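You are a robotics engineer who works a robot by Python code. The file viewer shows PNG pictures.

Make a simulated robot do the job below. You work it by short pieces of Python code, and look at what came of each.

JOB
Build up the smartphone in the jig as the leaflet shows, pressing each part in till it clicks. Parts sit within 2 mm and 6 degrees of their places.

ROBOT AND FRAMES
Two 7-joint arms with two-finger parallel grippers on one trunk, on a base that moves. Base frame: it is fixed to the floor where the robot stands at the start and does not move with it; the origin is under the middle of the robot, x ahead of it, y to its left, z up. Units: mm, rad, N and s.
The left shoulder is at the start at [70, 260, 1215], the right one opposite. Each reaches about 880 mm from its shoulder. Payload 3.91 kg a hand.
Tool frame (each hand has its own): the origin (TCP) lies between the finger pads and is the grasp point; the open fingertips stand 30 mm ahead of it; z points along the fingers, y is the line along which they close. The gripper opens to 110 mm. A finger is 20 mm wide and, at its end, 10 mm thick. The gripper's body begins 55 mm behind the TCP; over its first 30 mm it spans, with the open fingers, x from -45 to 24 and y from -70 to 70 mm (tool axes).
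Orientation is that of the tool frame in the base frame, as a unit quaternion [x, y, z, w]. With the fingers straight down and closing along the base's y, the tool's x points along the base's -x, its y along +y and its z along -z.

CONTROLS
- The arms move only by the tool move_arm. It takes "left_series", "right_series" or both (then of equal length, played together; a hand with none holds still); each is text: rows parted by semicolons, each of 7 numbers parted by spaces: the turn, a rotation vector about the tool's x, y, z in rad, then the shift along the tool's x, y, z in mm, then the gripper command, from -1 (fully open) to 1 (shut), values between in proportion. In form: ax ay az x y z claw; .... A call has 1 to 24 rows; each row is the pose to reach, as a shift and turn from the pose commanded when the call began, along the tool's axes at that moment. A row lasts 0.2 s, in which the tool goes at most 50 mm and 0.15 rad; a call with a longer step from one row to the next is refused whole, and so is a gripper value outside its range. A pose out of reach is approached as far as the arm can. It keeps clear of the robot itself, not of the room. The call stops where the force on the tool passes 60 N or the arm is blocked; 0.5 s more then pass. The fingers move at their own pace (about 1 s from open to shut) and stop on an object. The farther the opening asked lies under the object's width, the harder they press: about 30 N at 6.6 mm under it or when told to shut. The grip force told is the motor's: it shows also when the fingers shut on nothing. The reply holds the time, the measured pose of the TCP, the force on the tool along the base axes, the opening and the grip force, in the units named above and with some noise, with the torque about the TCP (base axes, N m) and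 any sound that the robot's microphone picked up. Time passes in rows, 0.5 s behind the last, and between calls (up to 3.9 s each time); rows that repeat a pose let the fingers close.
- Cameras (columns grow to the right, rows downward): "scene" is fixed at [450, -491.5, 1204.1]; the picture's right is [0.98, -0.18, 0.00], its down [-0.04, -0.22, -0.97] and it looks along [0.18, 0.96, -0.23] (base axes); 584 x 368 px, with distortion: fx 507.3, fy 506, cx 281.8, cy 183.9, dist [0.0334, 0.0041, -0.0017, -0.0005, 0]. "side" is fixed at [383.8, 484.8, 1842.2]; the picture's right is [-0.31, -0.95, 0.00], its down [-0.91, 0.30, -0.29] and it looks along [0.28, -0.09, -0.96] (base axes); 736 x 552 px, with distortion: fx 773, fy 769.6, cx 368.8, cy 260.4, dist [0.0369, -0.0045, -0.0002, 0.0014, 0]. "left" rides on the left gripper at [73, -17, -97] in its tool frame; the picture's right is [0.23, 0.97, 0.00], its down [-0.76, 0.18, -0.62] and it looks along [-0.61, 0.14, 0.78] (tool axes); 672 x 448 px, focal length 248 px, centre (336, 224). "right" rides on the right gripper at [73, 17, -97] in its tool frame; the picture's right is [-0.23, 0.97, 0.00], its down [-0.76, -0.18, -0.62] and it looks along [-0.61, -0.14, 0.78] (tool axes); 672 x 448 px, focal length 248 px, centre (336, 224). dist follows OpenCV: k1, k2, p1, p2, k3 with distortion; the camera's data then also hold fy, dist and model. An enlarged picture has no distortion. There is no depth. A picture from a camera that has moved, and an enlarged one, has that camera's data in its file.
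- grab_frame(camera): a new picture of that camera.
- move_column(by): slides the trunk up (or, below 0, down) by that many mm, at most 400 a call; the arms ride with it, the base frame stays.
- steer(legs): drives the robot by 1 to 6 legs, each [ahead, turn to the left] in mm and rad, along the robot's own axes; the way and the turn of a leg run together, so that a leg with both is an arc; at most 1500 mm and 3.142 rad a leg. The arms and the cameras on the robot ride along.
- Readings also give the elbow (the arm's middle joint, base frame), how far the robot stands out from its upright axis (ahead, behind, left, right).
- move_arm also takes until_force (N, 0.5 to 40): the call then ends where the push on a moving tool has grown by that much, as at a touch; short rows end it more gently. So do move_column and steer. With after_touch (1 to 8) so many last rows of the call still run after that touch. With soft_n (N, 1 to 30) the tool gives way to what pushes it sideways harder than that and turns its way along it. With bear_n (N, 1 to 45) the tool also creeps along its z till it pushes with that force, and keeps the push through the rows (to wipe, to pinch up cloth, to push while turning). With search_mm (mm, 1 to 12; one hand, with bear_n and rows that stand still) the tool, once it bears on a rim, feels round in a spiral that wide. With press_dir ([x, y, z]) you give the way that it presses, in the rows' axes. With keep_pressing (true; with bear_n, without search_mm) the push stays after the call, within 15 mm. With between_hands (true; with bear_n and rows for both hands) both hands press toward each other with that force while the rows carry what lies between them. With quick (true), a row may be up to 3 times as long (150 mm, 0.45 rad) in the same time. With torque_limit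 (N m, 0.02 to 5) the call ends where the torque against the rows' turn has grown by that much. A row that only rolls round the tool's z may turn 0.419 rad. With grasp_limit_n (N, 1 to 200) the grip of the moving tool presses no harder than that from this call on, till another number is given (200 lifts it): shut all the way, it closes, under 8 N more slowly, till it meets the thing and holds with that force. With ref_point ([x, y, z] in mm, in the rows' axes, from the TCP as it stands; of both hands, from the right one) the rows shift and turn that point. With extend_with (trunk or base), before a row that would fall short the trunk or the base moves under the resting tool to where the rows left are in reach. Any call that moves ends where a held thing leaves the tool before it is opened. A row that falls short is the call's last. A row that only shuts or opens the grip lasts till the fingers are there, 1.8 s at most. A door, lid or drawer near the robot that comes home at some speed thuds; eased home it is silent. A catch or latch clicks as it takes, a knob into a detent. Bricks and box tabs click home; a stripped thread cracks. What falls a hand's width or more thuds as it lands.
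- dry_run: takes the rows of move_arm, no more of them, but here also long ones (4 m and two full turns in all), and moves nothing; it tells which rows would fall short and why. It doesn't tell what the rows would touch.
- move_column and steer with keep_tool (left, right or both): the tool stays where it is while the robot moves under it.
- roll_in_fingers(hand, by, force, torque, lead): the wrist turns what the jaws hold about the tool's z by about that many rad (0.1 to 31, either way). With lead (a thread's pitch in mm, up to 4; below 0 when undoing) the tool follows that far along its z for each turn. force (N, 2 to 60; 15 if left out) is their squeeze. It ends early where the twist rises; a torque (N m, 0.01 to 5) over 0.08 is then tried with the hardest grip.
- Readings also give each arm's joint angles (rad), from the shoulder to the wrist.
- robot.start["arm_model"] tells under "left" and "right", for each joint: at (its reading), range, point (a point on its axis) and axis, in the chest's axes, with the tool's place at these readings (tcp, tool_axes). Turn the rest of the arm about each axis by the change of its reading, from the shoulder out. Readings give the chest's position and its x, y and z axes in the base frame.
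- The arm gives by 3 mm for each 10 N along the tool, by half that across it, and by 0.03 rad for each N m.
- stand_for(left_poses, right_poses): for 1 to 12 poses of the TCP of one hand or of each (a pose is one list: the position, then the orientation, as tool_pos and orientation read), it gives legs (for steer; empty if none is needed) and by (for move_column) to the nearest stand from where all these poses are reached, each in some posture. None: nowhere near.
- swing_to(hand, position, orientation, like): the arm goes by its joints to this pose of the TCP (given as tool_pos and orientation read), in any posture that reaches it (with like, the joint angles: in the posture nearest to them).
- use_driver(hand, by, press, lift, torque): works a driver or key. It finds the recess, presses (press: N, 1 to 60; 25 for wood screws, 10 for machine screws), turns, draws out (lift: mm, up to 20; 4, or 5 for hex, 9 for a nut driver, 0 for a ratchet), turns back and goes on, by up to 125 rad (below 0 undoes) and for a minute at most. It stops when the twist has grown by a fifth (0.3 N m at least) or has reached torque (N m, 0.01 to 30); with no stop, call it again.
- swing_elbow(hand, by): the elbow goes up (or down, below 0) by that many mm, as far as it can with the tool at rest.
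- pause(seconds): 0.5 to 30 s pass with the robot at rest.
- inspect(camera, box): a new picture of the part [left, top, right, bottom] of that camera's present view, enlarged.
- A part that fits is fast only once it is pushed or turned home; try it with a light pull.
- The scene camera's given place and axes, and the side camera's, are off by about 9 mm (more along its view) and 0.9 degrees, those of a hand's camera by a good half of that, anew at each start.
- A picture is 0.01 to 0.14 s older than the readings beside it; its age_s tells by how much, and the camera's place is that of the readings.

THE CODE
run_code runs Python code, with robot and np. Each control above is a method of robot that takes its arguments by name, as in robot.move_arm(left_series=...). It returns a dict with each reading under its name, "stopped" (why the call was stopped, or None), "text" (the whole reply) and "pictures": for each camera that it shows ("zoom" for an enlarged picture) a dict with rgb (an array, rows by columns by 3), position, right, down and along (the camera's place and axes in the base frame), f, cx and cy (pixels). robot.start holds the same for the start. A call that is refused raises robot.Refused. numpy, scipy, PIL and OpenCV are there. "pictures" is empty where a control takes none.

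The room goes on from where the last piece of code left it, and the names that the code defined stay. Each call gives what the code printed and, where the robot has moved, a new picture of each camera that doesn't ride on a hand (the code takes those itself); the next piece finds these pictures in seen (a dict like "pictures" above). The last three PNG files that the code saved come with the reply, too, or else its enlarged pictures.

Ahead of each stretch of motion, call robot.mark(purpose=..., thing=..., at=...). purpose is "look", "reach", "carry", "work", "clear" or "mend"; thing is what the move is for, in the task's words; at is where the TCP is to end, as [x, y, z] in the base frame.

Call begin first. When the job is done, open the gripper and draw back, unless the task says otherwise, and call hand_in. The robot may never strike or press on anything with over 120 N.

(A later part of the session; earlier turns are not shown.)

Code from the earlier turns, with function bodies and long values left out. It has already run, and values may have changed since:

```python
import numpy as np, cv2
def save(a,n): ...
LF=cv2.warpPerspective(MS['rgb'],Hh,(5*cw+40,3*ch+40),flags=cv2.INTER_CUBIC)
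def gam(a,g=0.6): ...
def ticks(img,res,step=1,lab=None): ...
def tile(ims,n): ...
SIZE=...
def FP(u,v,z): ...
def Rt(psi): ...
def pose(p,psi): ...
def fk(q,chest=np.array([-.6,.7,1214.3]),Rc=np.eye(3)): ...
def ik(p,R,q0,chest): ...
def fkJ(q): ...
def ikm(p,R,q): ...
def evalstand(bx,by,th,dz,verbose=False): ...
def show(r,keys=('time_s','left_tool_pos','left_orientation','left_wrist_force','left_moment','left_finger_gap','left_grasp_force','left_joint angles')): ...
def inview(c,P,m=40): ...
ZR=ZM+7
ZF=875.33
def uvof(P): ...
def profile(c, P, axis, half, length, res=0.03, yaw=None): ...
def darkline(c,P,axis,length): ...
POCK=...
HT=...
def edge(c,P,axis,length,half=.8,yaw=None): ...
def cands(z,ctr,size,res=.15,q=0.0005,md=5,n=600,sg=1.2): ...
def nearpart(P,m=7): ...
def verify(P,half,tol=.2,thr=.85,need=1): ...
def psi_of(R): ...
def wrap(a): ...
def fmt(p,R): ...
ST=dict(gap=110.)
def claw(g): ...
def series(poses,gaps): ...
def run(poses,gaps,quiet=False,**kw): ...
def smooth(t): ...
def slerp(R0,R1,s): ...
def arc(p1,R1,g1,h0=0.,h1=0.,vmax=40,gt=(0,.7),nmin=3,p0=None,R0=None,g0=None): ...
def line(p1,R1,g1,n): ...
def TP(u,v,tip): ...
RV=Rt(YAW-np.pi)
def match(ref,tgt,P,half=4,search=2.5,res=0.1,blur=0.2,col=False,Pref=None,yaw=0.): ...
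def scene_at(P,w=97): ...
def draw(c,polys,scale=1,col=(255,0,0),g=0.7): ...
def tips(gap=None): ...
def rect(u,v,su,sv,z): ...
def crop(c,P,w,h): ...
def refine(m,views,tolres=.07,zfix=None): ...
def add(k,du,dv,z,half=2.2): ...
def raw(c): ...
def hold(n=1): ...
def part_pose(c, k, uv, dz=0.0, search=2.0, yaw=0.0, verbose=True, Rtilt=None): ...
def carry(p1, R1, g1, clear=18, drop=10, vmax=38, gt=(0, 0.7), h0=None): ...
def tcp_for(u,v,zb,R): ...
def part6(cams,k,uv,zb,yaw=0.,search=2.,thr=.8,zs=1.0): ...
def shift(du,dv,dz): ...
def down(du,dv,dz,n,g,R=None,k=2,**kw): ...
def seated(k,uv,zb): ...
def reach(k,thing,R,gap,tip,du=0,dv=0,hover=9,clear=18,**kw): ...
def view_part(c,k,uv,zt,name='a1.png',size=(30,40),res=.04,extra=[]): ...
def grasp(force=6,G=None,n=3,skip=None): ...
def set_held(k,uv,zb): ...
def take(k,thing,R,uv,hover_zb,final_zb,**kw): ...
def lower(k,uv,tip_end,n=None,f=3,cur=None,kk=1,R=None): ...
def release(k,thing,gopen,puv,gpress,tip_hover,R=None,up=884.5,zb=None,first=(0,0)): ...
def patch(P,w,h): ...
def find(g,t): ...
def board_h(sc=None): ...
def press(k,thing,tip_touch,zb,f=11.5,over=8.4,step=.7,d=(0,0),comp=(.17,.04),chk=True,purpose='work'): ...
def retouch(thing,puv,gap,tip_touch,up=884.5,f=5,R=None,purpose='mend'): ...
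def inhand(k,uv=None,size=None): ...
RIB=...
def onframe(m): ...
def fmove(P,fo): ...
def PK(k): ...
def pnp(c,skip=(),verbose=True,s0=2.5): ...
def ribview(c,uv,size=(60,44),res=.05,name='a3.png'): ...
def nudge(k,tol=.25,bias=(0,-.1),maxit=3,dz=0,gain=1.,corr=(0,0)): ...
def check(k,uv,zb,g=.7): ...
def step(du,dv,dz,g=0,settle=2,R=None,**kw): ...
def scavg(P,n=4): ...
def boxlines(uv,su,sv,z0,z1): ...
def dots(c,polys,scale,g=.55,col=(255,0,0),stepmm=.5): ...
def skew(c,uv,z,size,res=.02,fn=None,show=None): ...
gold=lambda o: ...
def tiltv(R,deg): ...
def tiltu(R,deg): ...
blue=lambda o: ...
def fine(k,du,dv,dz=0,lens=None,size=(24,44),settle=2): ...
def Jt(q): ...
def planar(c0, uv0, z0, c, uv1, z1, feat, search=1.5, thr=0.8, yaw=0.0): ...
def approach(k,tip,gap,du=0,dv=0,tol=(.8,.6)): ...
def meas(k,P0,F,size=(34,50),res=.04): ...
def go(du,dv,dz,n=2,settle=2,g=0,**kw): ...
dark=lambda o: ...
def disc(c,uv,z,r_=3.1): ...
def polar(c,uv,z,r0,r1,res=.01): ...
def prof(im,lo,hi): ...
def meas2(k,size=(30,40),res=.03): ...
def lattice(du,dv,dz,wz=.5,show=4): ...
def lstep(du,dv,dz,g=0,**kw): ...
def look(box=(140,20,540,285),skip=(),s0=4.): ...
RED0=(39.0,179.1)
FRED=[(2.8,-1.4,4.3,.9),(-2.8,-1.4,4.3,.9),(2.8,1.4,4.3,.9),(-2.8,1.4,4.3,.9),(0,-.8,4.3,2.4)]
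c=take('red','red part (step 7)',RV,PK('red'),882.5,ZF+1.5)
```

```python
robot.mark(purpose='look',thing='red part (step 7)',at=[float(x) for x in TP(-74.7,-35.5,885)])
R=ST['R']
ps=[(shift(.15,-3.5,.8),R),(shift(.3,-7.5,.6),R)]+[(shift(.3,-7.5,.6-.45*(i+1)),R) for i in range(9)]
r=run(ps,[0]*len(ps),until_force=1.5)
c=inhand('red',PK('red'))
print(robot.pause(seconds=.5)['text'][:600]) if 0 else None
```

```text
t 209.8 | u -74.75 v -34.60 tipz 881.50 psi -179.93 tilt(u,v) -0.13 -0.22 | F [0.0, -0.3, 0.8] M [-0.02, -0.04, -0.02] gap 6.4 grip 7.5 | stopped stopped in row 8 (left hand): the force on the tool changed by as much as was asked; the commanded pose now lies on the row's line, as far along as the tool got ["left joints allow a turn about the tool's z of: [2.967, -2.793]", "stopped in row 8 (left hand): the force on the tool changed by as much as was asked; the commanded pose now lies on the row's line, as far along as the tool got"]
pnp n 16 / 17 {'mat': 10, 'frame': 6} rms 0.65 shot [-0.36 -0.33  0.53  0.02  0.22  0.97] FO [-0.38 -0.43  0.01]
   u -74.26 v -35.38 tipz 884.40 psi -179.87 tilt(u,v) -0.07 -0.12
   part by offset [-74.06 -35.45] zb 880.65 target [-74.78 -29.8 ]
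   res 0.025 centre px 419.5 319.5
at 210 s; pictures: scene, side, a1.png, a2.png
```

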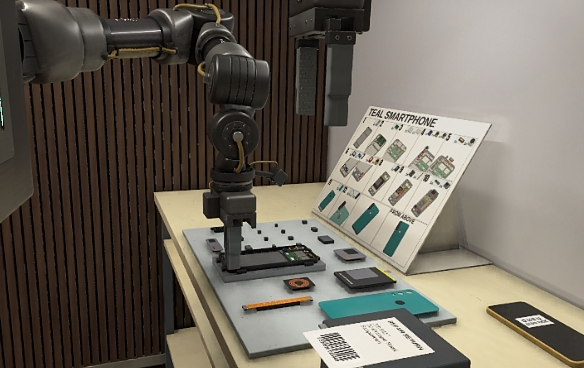

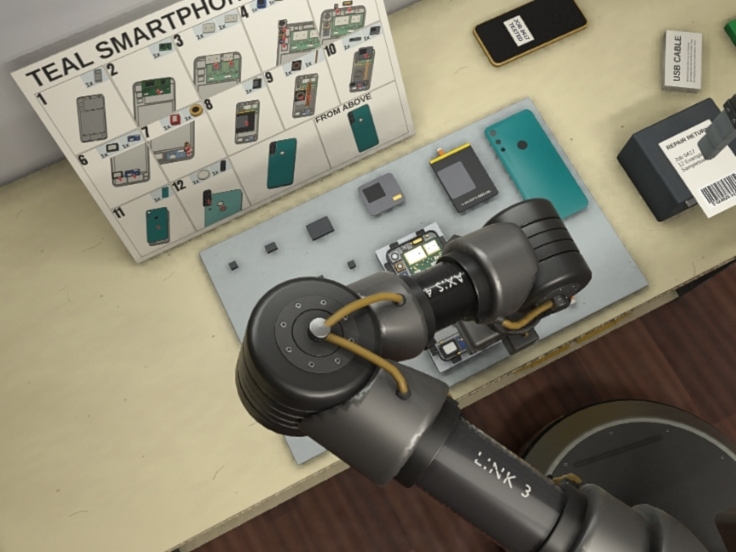

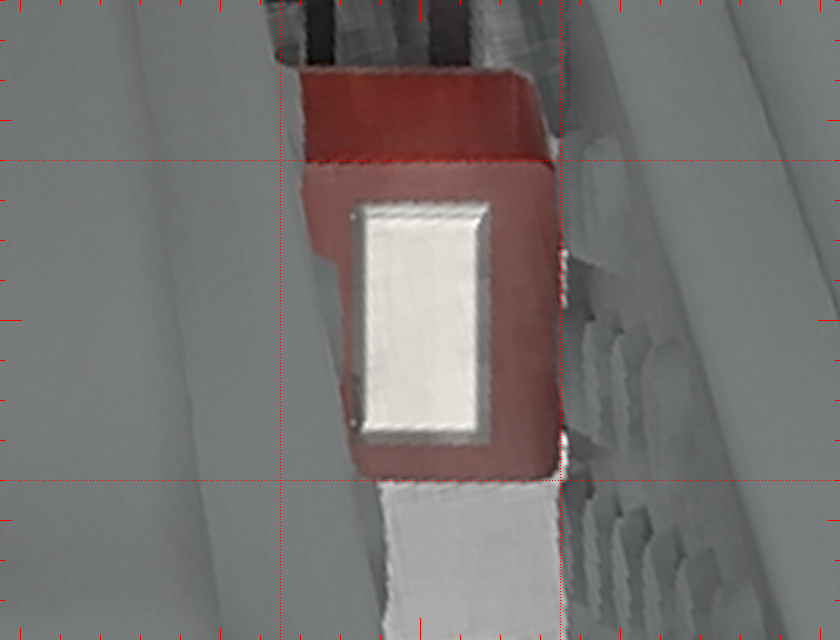

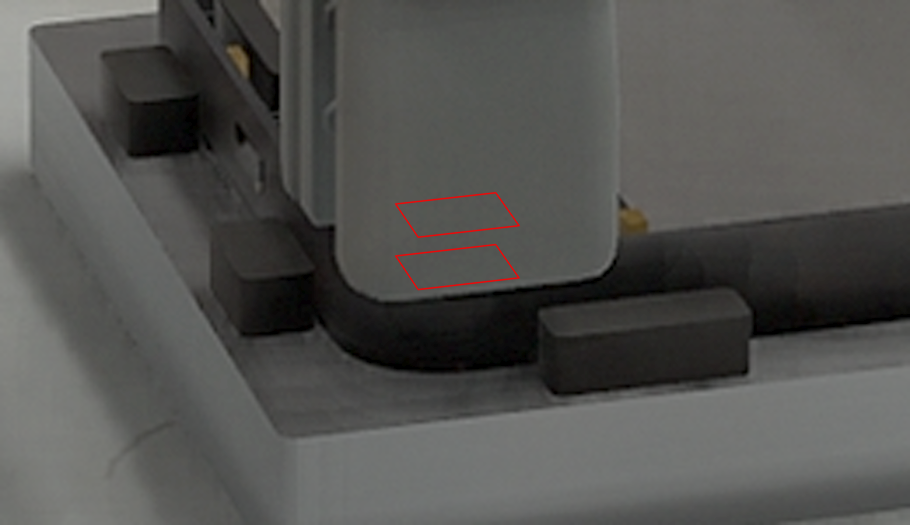

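```python
set_held('red',(-73.69,-35.47),881.5)
robot.mark(purpose='carry',thing='red part (step 7)',at=[float(x) for x in tcp_for(*PK('red'),880.5,RV)])
R=ST['R']
ps=[(shift(-.2,.5,1.2),R),(shift(-.9,4.6,1.0),R),(shift(-1.1,5.2,0),R),(shift(-1.1,5.2,-.7),R),(shift(-1.1,5.2,-.7),R)]
r=run(ps,[0]*len(ps))
c=meas2('red')
```

```text
held {'k': 'red', 'off': array([ 0.61,  0.03, 32.9 ])}
t 210.8 | u -76.14 v -30.63 tipz 882.10 psi -179.93 tilt(u,v) -0.13 -0.22 | F [-1.1, 0.2, -0.6] M [-0.02, 0.01, -0.01] gap 6.4 grip 7.4 | stopped None ["left joints allow a turn about the tool's z of: [2.967, -2.793]"]
pnp n 15 / 16 {'mat': 10, 'frame': 5} rms 0.66 shot [ 1.65  0.6   0.73 -1.19 -0.38  1.15] FO [-0.39 -0.4  -0.01]
   u -75.32 v -30.20 tipz 883.83 psi -179.87 tilt(u,v) -0.04 -0.10
   part by offset [-74.73 -30.28] zb 880.93 target [-74.78 -29.89]
   res 0.025 centre px 419.5 319.5
   to go [-0.06  0.44]
at 211 s; pictures: scene, side, a1.png, a2.png, a3.png
```

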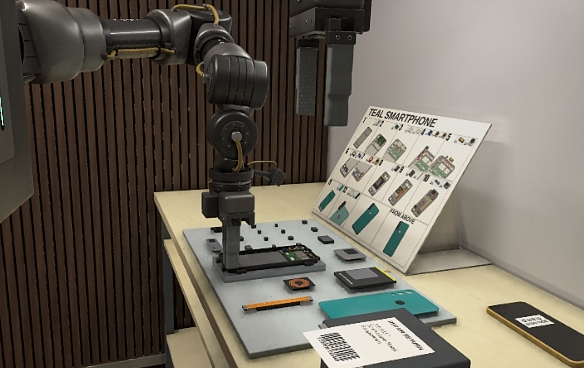

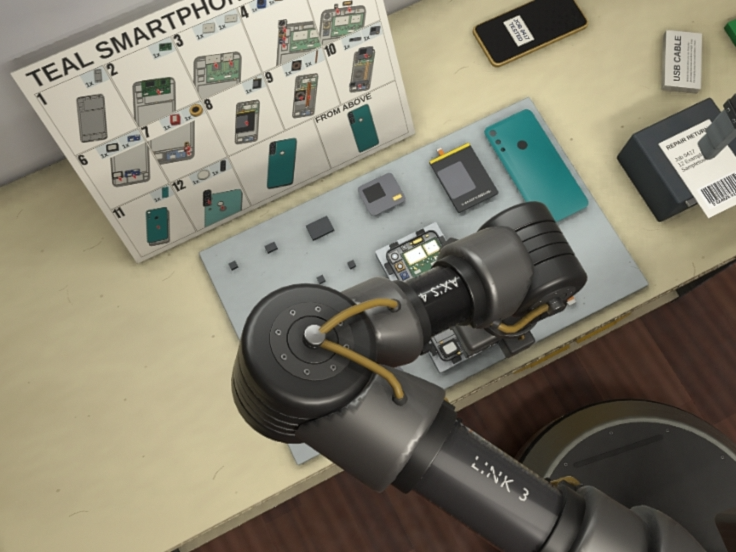

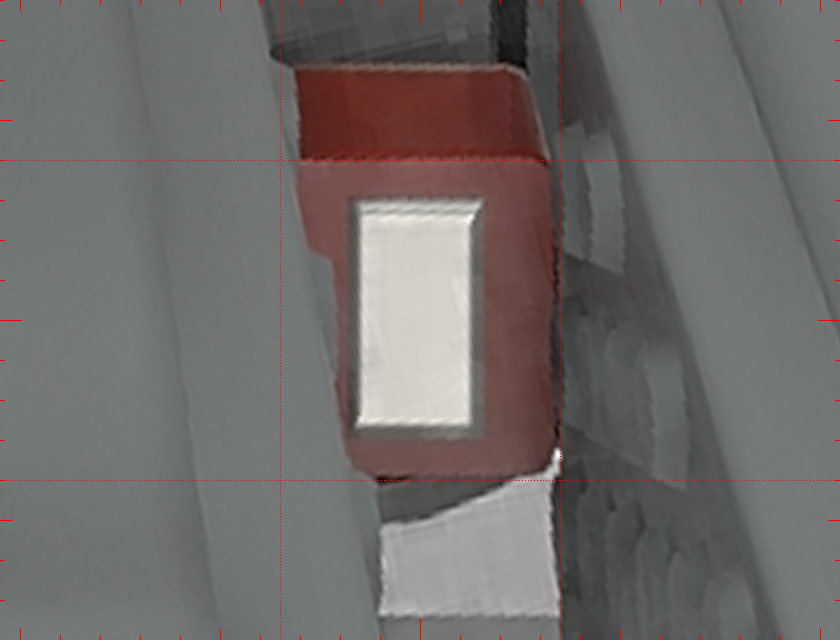

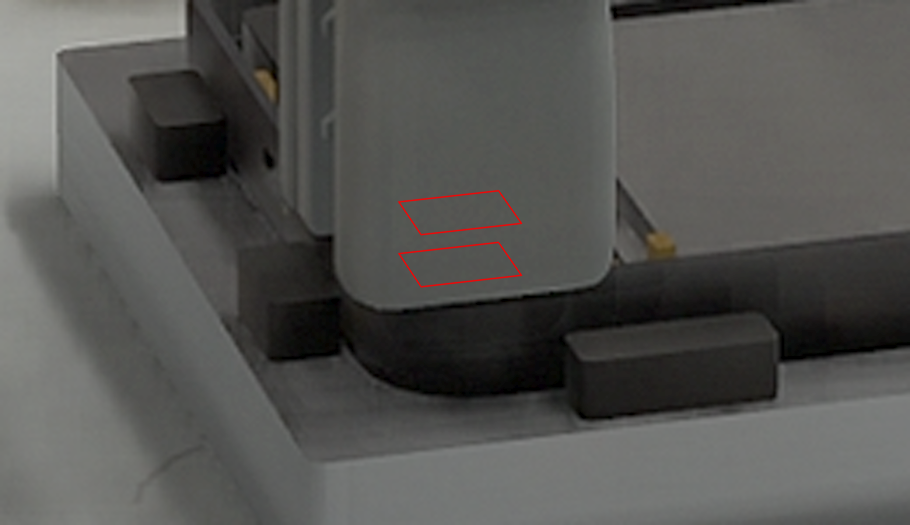

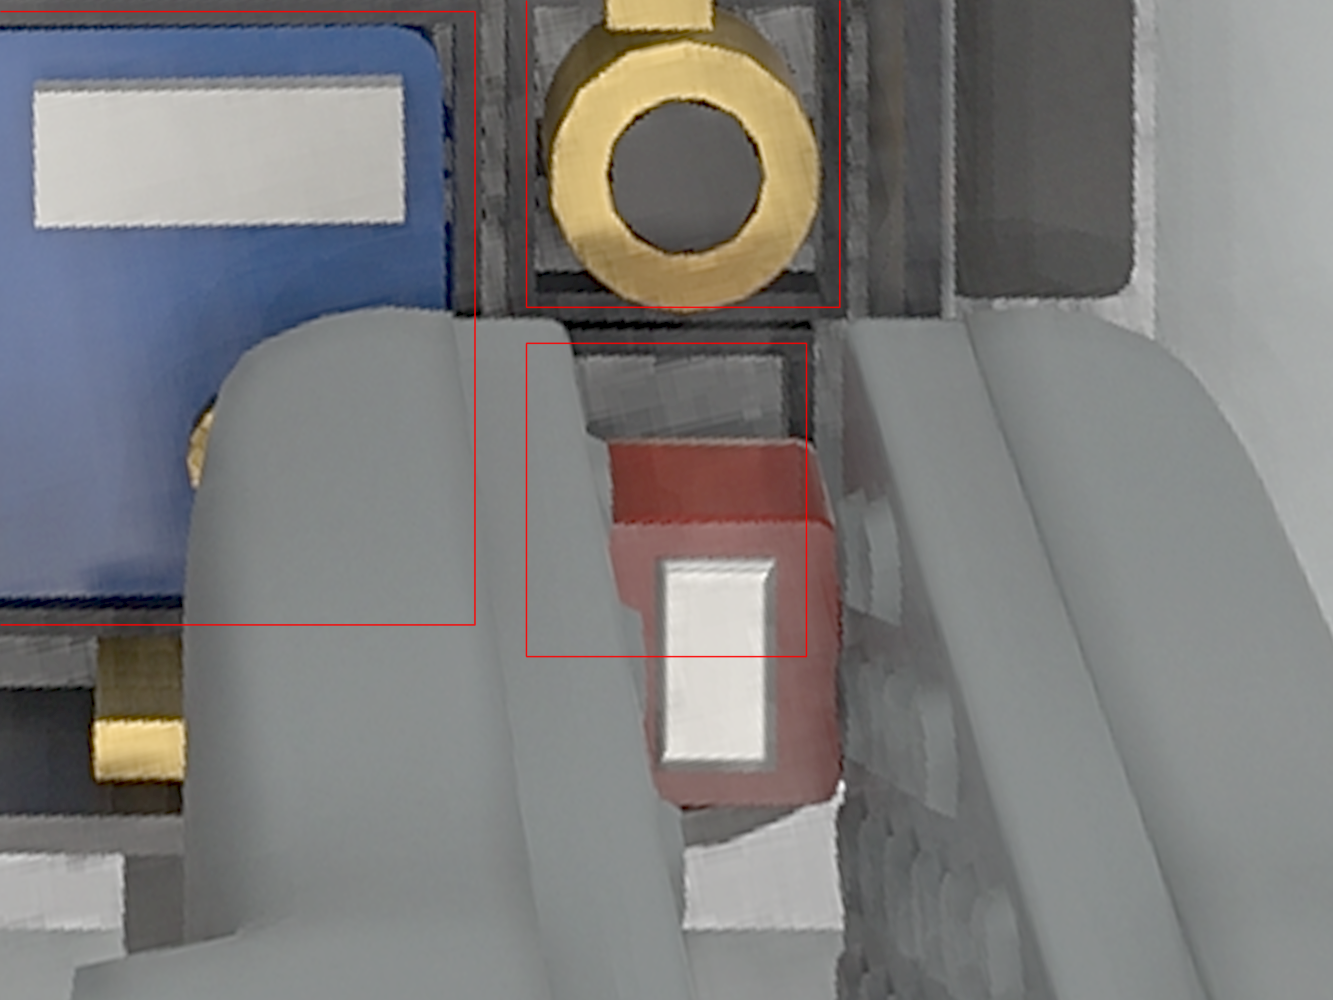

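```python
go(0,.42,-.6);c=meas2('red')
```

```text
t 212.0 | u -76.50 v -28.44 tipz 881.90 psi -179.93 tilt(u,v) -0.13 -0.22 | F [-0.1, -0.7, 0.2] M [0.0, -0.02, 0.01] gap 6.4 grip 7.7 | stopped None ["left joints allow a turn about the tool's z of: [2.967, -2.793]"]
   mean F [0.07, 0.13, 0.18]
pnp n 16 / 17 {'mat': 10, 'frame': 6} rms 0.65 shot [ 0.56 -0.1  -0.29  1.25 -0.03  0.46] FO [-0.42 -0.42 -0.02]
   u -76.11 v -29.49 tipz 883.49 psi -179.88 tilt(u,v) 0.00 -0.10
   part by offset [-75.49 -29.57] zb 880.60 target [-74.79 -29.84]
   res 0.025 centre px 419.5 319.5
   to go [ 0.67 -0.28]
at 212 s; pictures: scene, side, a1.png, a2.png, a3.png
```

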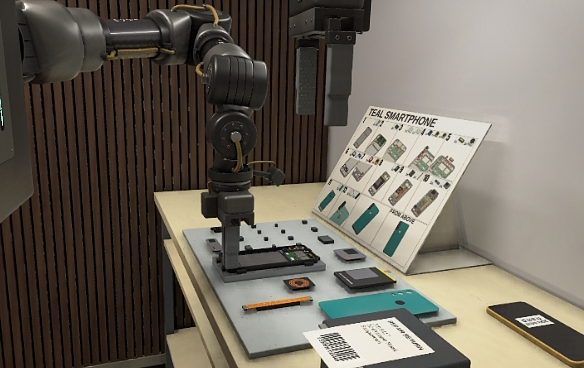

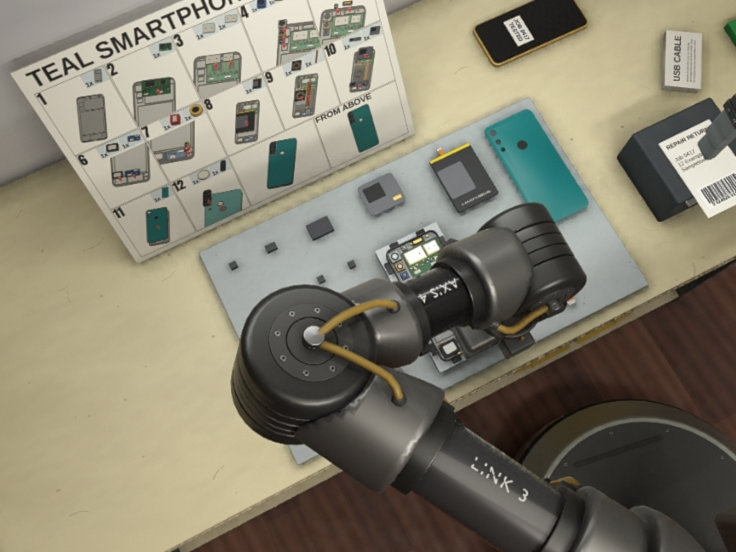

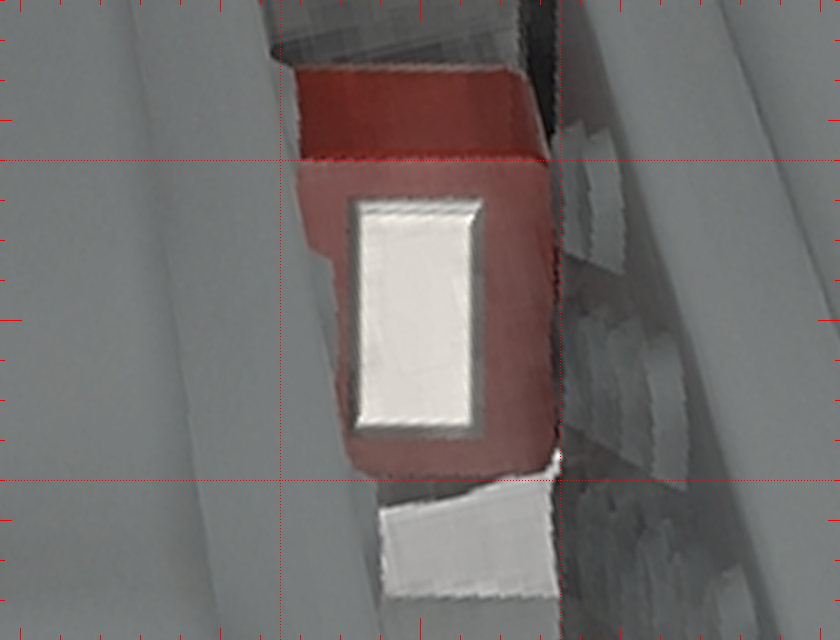

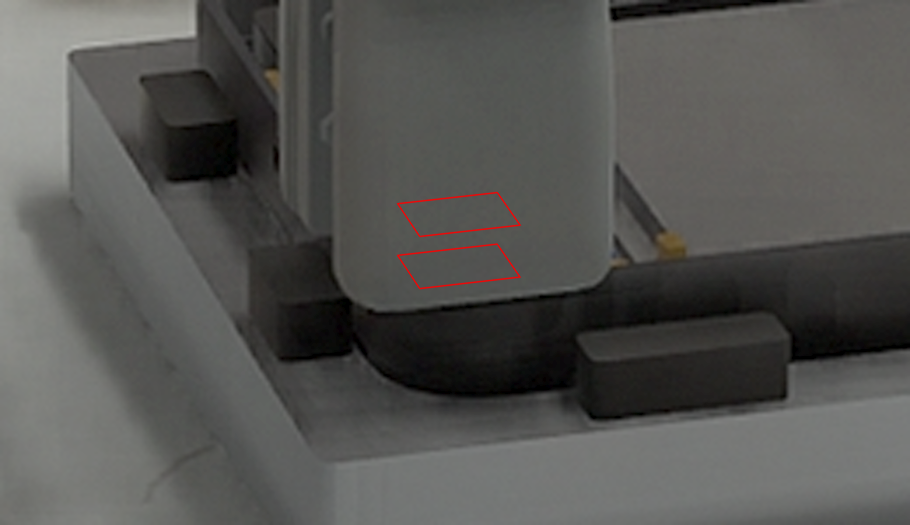

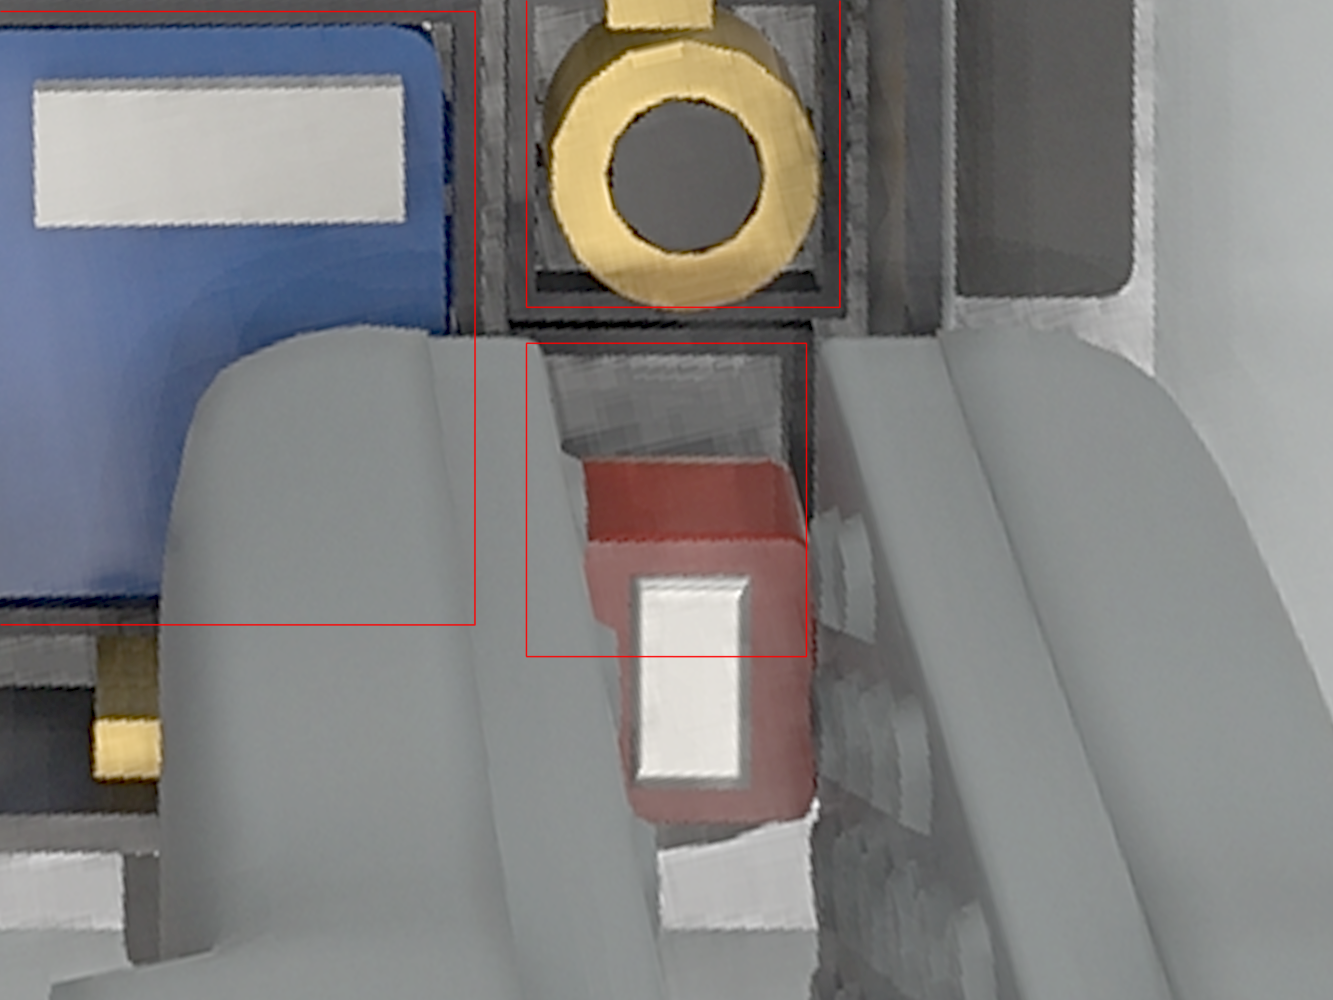

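```python
go(.6,0,-.15);c=meas2('red')
```

```text
t 212.9 | u -76.17 v -28.29 tipz 881.50 psi -179.93 tilt(u,v) -0.13 -0.22 | F [-0.2, 0.0, 0.7] M [0.01, -0.03, 0.01] gap 6.4 grip 7.2 | stopped None ["left joints allow a turn about the tool's z of: [2.967, -2.793]"]
   mean F [0.59, 0.1, 0.03]
pnp n 15 / 16 {'mat': 10, 'frame': 5} rms 0.63 shot [ 0.69 -0.22 -0.38  1.36 -0.06  0.46] FO [-0.42 -0.41 -0.02]
   u -75.66 v -29.30 tipz 883.09 psi -179.87 tilt(u,v) -0.00 -0.10
   part by offset [-75.05 -29.38] zb 880.20 target [-74.83 -29.85]
   res 0.025 centre px 419.5 319.5
   to go [ 0.22 -0.45]
at 213 s; pictures: scene, side, a1.png, a2.png, a3.png
```

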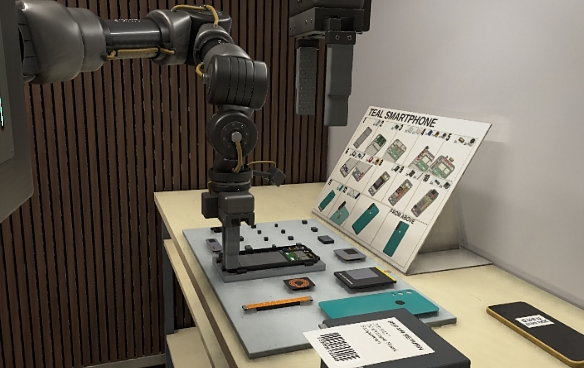

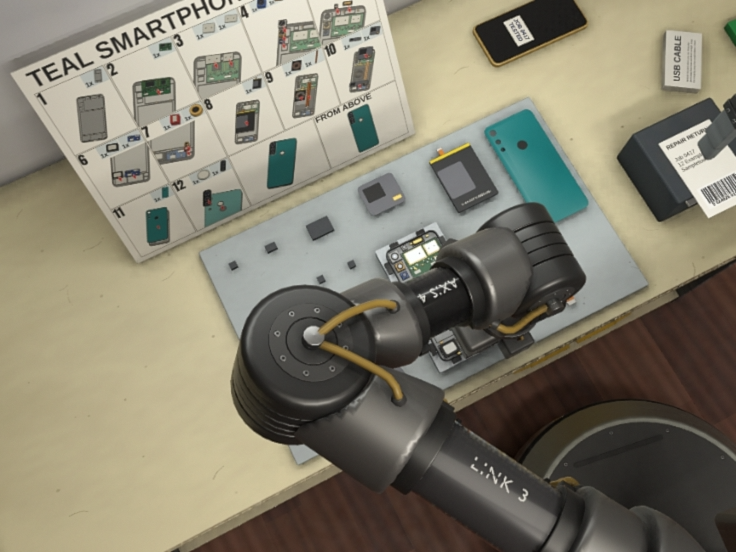

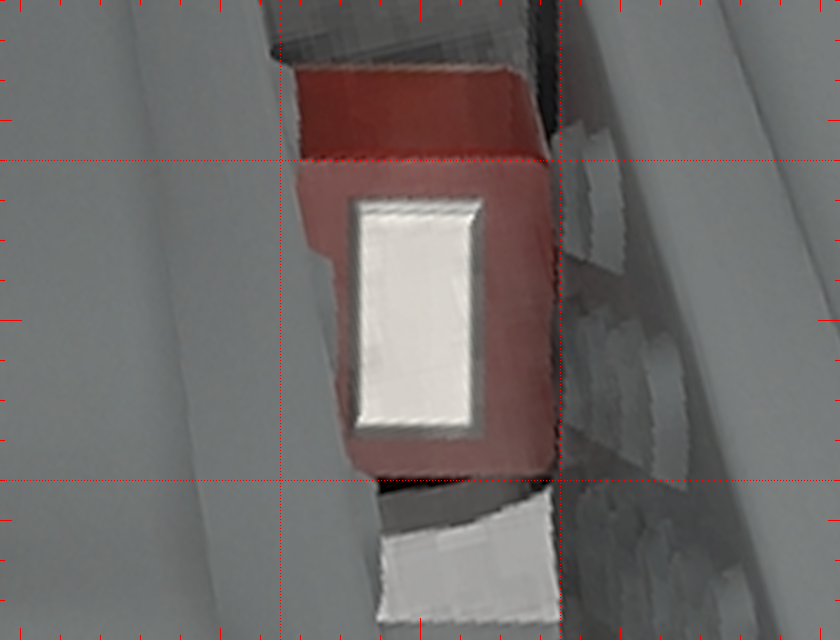

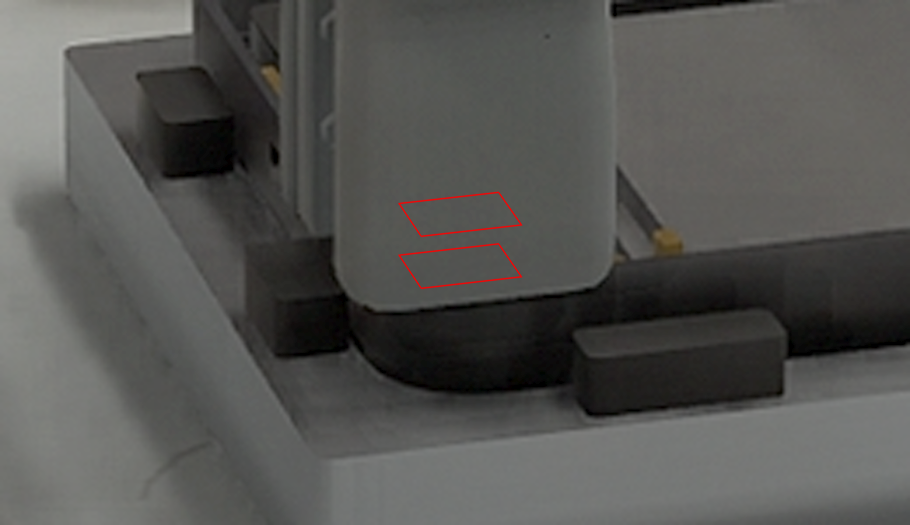

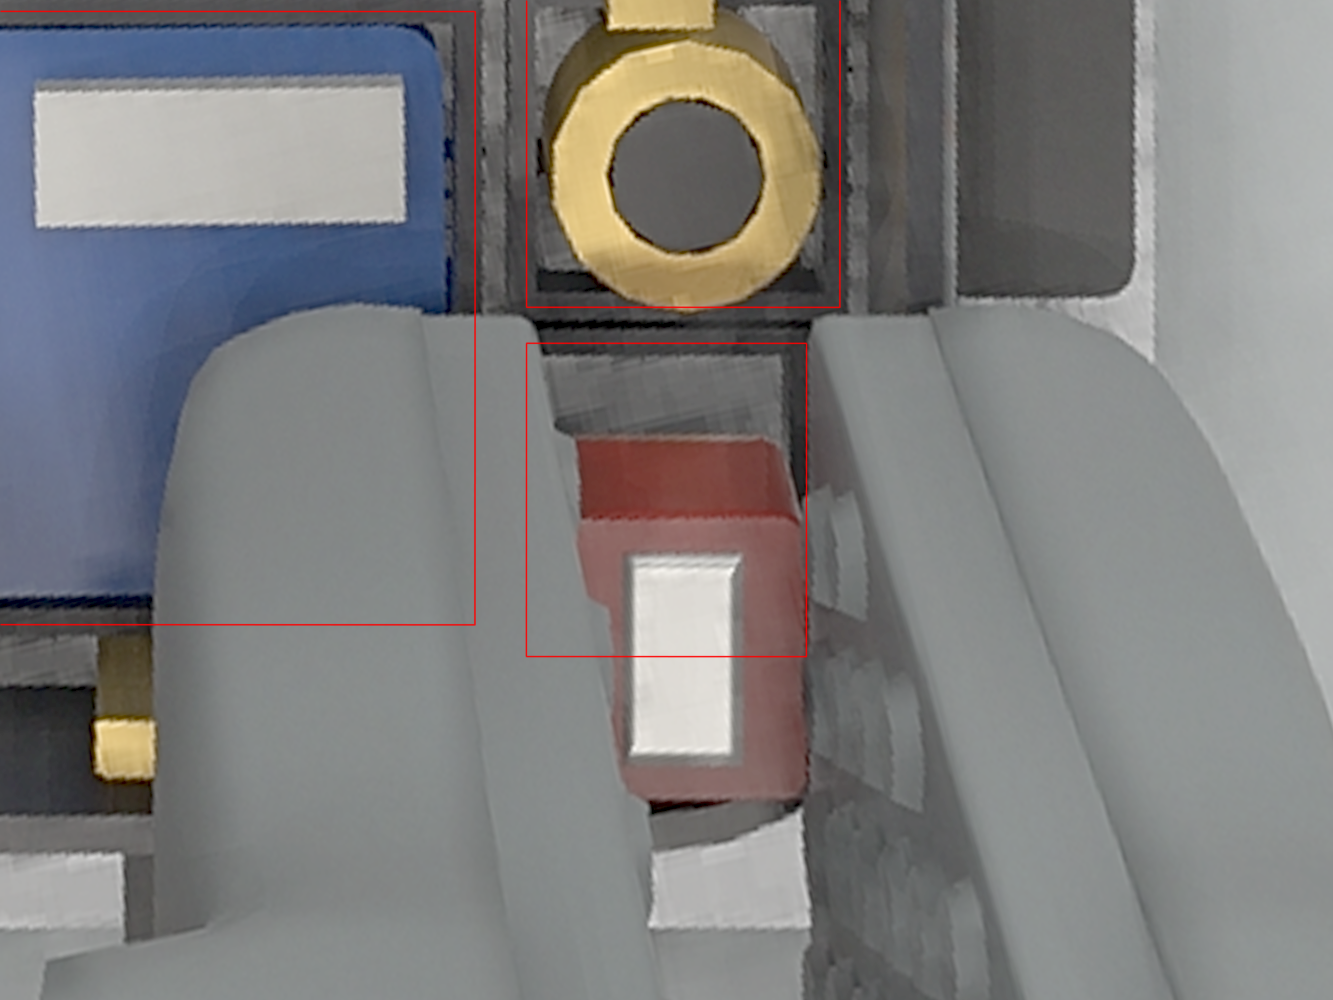

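```python
go(.12,-.08,0,n=1);c=meas2('red')
```

```text
t 213.6 | u -76.86 v -28.79 tipz 881.40 psi -179.92 tilt(u,v) -0.12 -0.11 | F [-0.2, -0.4, -0.1] M [0.0, 0.04, -0.03] gap 6.4 grip 7.9 | stopped None ["left joints allow a turn about the tool's z of: [2.967, -2.793]"]
   mean F [-0.06, 0.64, -0.07]
pnp n 16 / 16 {'mat': 11, 'frame': 5} rms 0.67 shot [ 1.44  0.3  -0.84 -0.18 -0.43  1.16] FO [-0.4  -0.4  -0.01]
   u -75.79 v -30.11 tipz 883.01 psi -179.90 tilt(u,v) -0.02 -0.09
   part by offset [-75.19 -30.18] zb 880.12 target [-74.84 -29.83]
   res 0.025 centre px 419.5 319.5
   to go [0.39 0.34]
at 214 s; pictures: scene, side, a1.png, a2.png, a3.png
```

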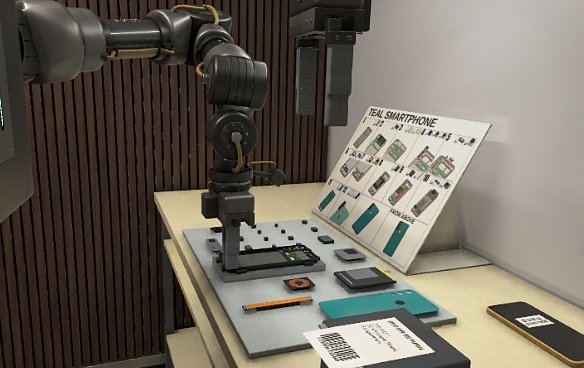

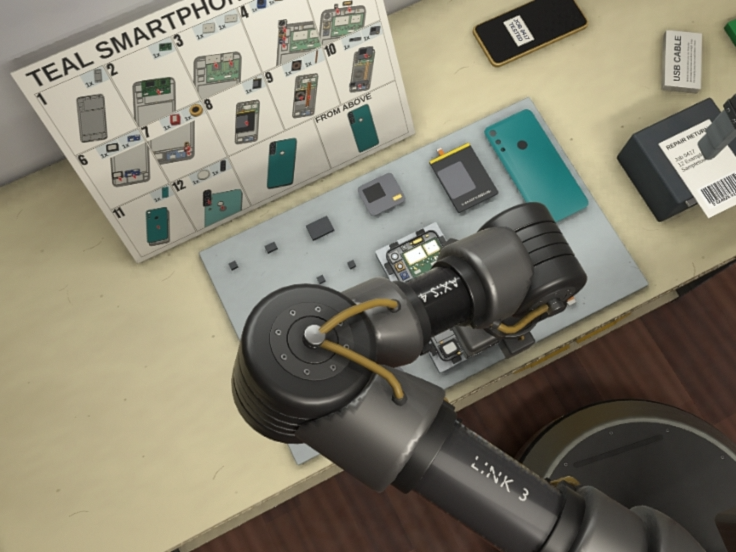

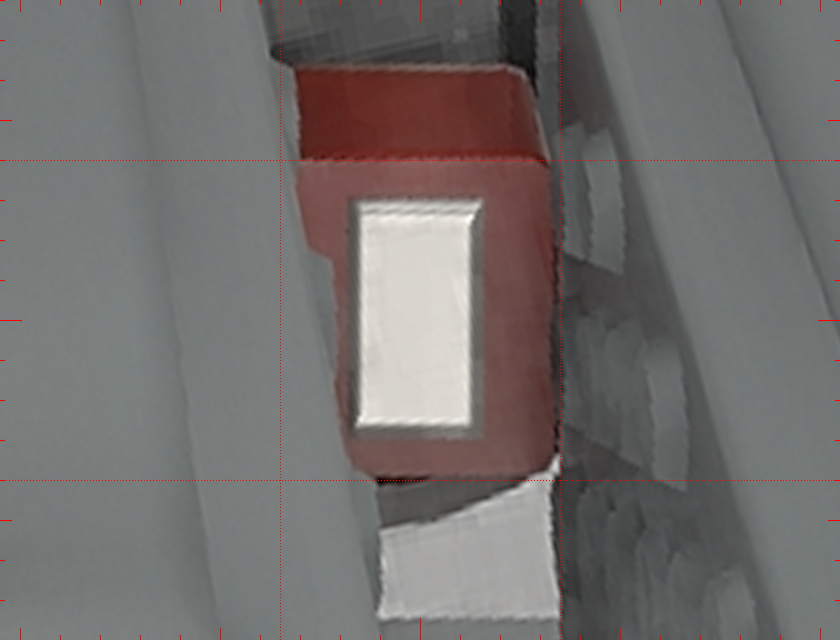

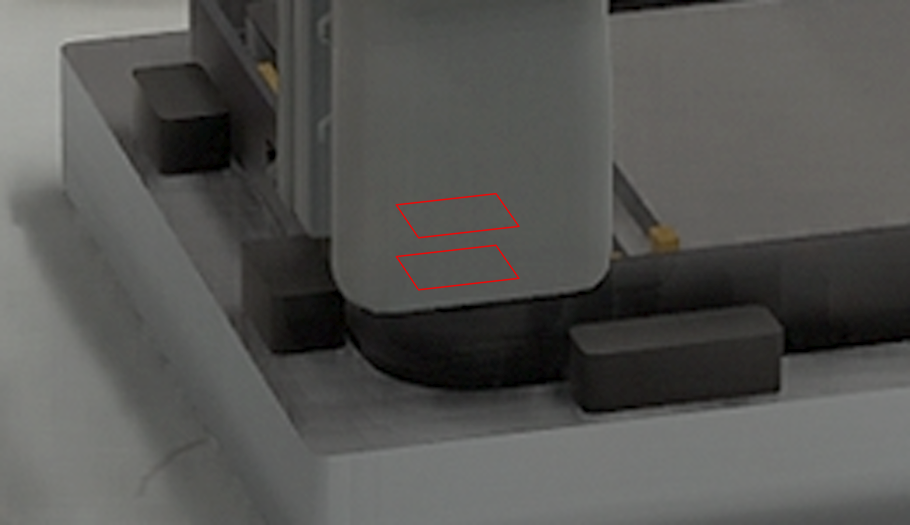

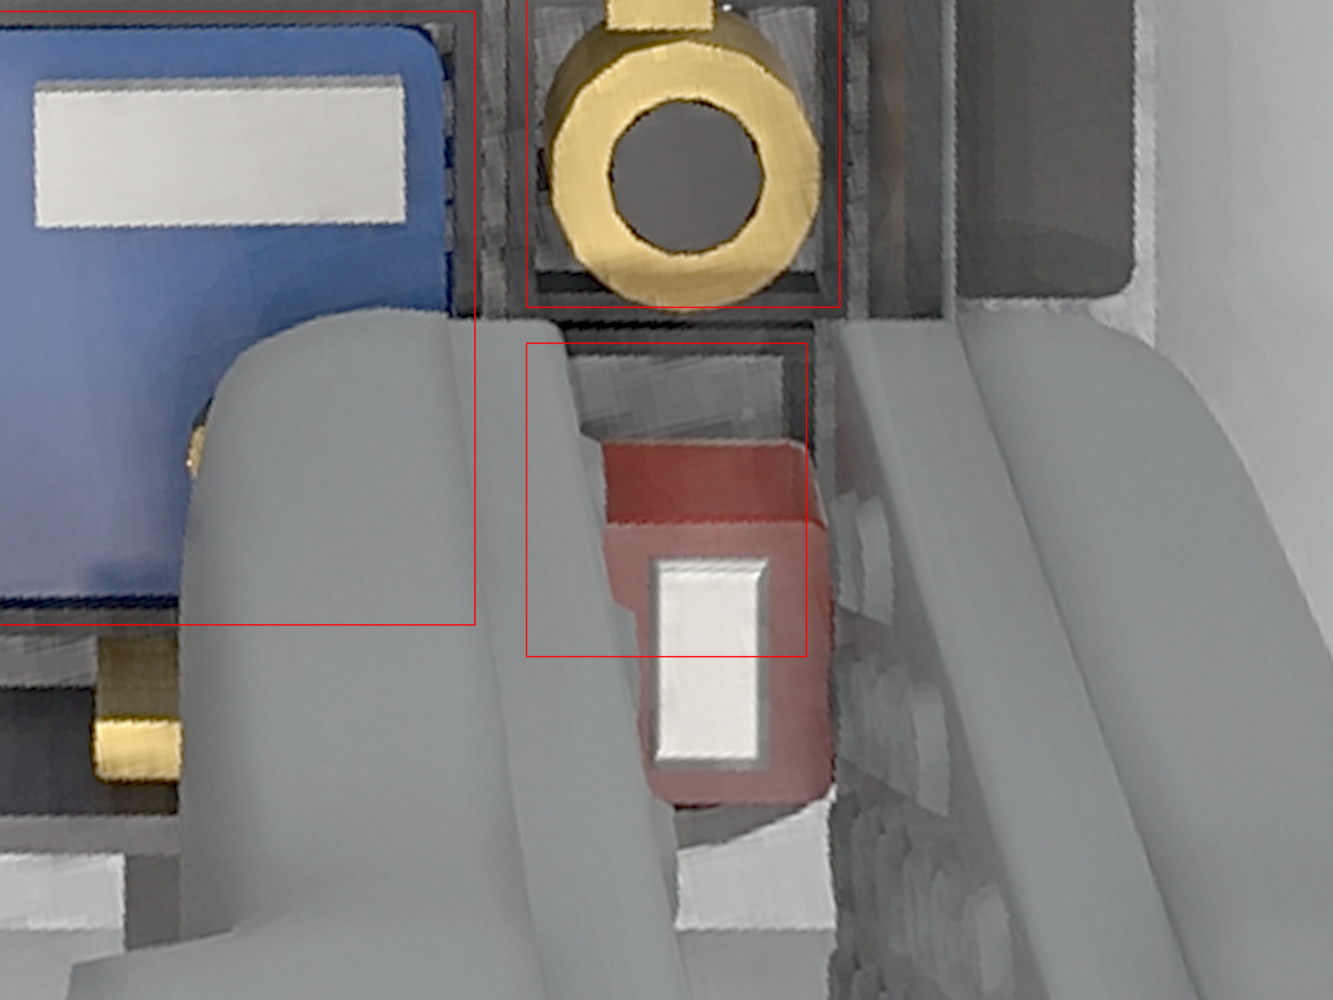

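```python
R=ST['R']
ps=[(shift(0,-.62,.15),R),(shift(0,-.62,.15),R),(shift(.12,-.38,.05),R),(shift(.12,-.38,.05),R),(shift(.12,-.38,.05),R)]
r=run(ps,[0]*5);c=meas2('red')
```

```text
t 214.7 | u -76.73 v -28.61 tipz 881.40 psi -179.93 tilt(u,v) -0.13 -0.22 | F [-0.3, 0.2, -0.2] M [-0.05, 0.0, -0.01] gap 6.4 grip 7.6 | stopped None ["left joints allow a turn about the tool's z of: [2.967, -2.793]"]
pnp n 15 / 16 {'mat': 10, 'frame': 5} rms 0.59 shot [ 1.39  0.36 -0.95 -0.18 -0.42  1.23] FO [-0.39 -0.37 -0.02]
   u -75.65 v -29.90 tipz 883.00 psi -179.87 tilt(u,v) -0.03 -0.11
   part by offset [-75.06 -29.98] zb 880.11 target [-74.8  -29.83]
   res 0.025 centre px 419.5 319.5
   to go [0.26 0.19]
at 215 s; pictures: scene, side, a1.png, a2.png, a3.png
```

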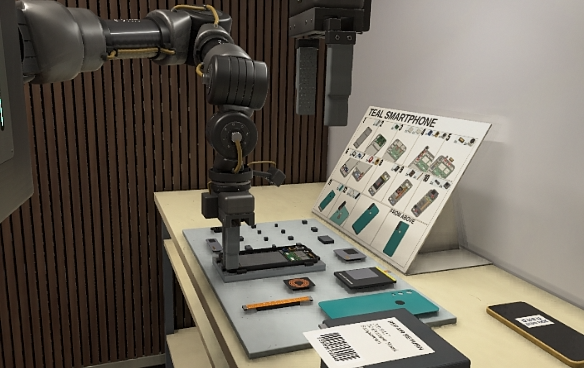

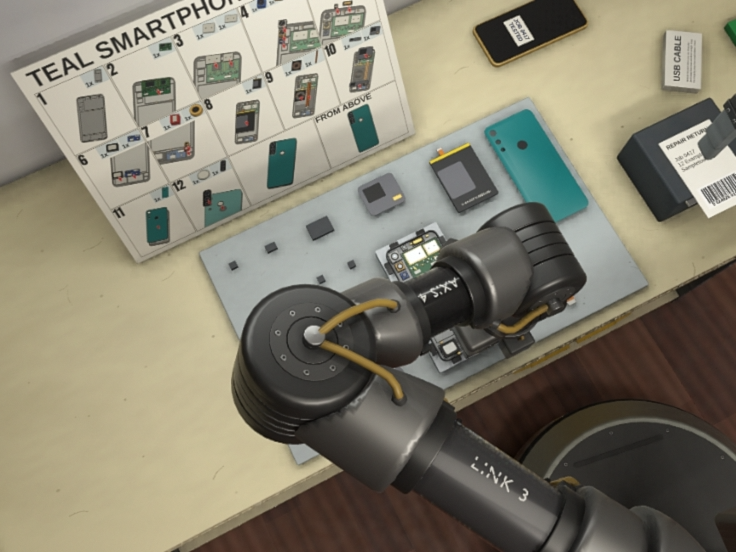

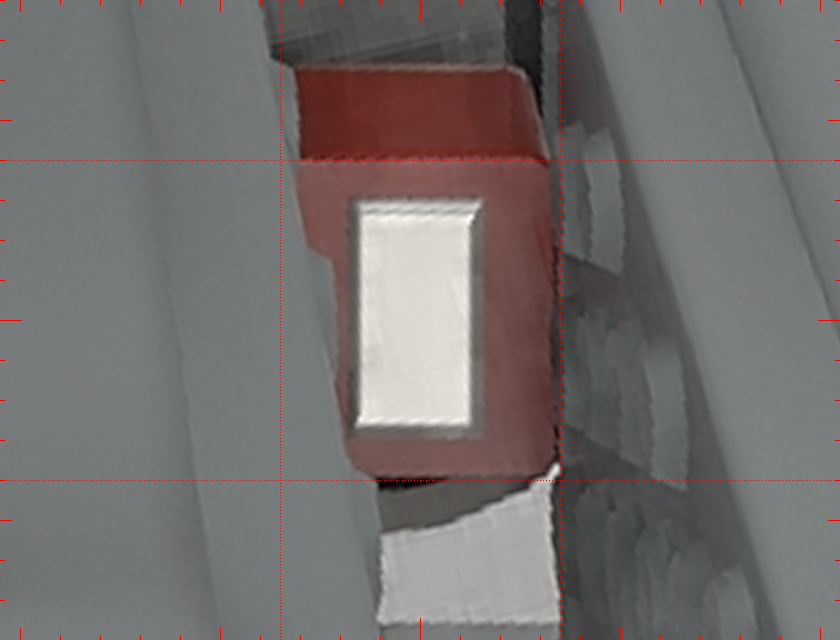

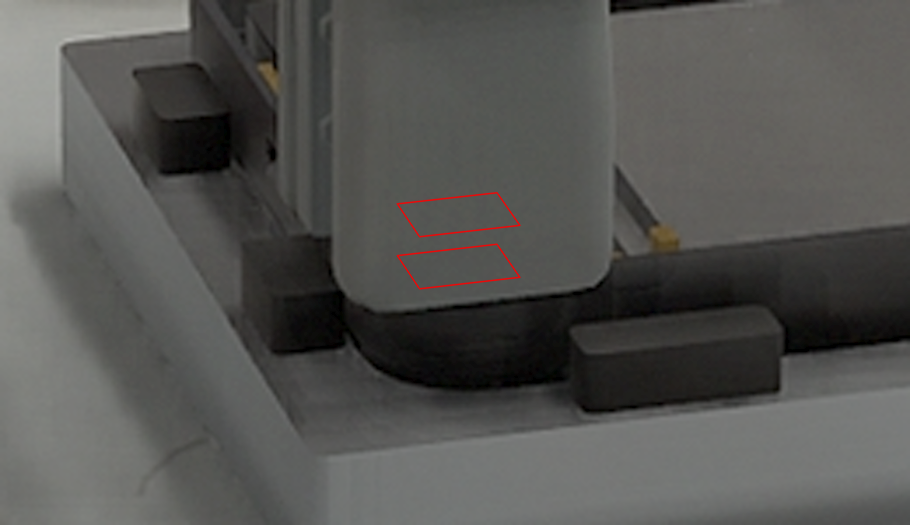

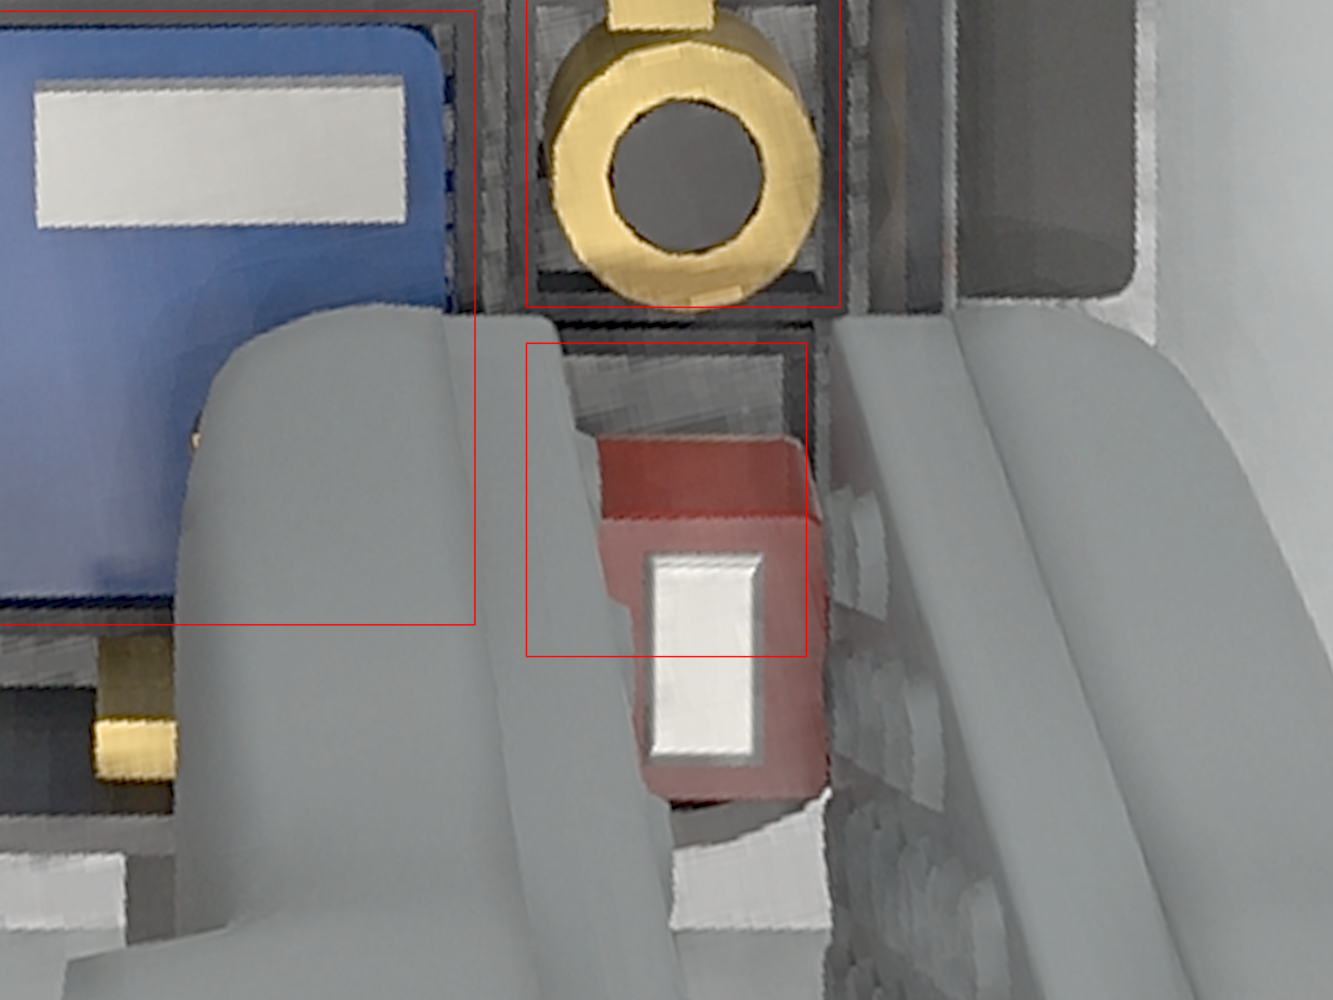

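```python
c=release('red','red part (step 7)',11,(-70.2,-25.0),0,884.6,up=886,zb=876.8)
save(ribview(c,PK('red'),(30,40),.03,None),'a3.png')
```

```text
t 216.5 | u -69.09 v -24.57 tipz 883.60 psi -179.81 tilt(u,v) -0.09 0.35 | F [-0.1, 0.2, 0.2] M [0.04, 0.0, -0.02] gap 0.0 grip 0.2 | stopped None ["left joints allow a turn about the tool's z of: [2.967, -2.967]"]
pnp n 19 / 19 {'mat': 13, 'frame': 6} rms 0.66 shot [ 1.34 -0.24 -0.58  0.9  -0.33  2.38] FO [-0.33 -0.47 -0.03]
   u -68.81 v -25.63 tipz 884.59 psi -179.88 tilt(u,v) -0.01 0.36
at 217 s; pictures: scene, side, a1.png, a2.png, a3.png
```

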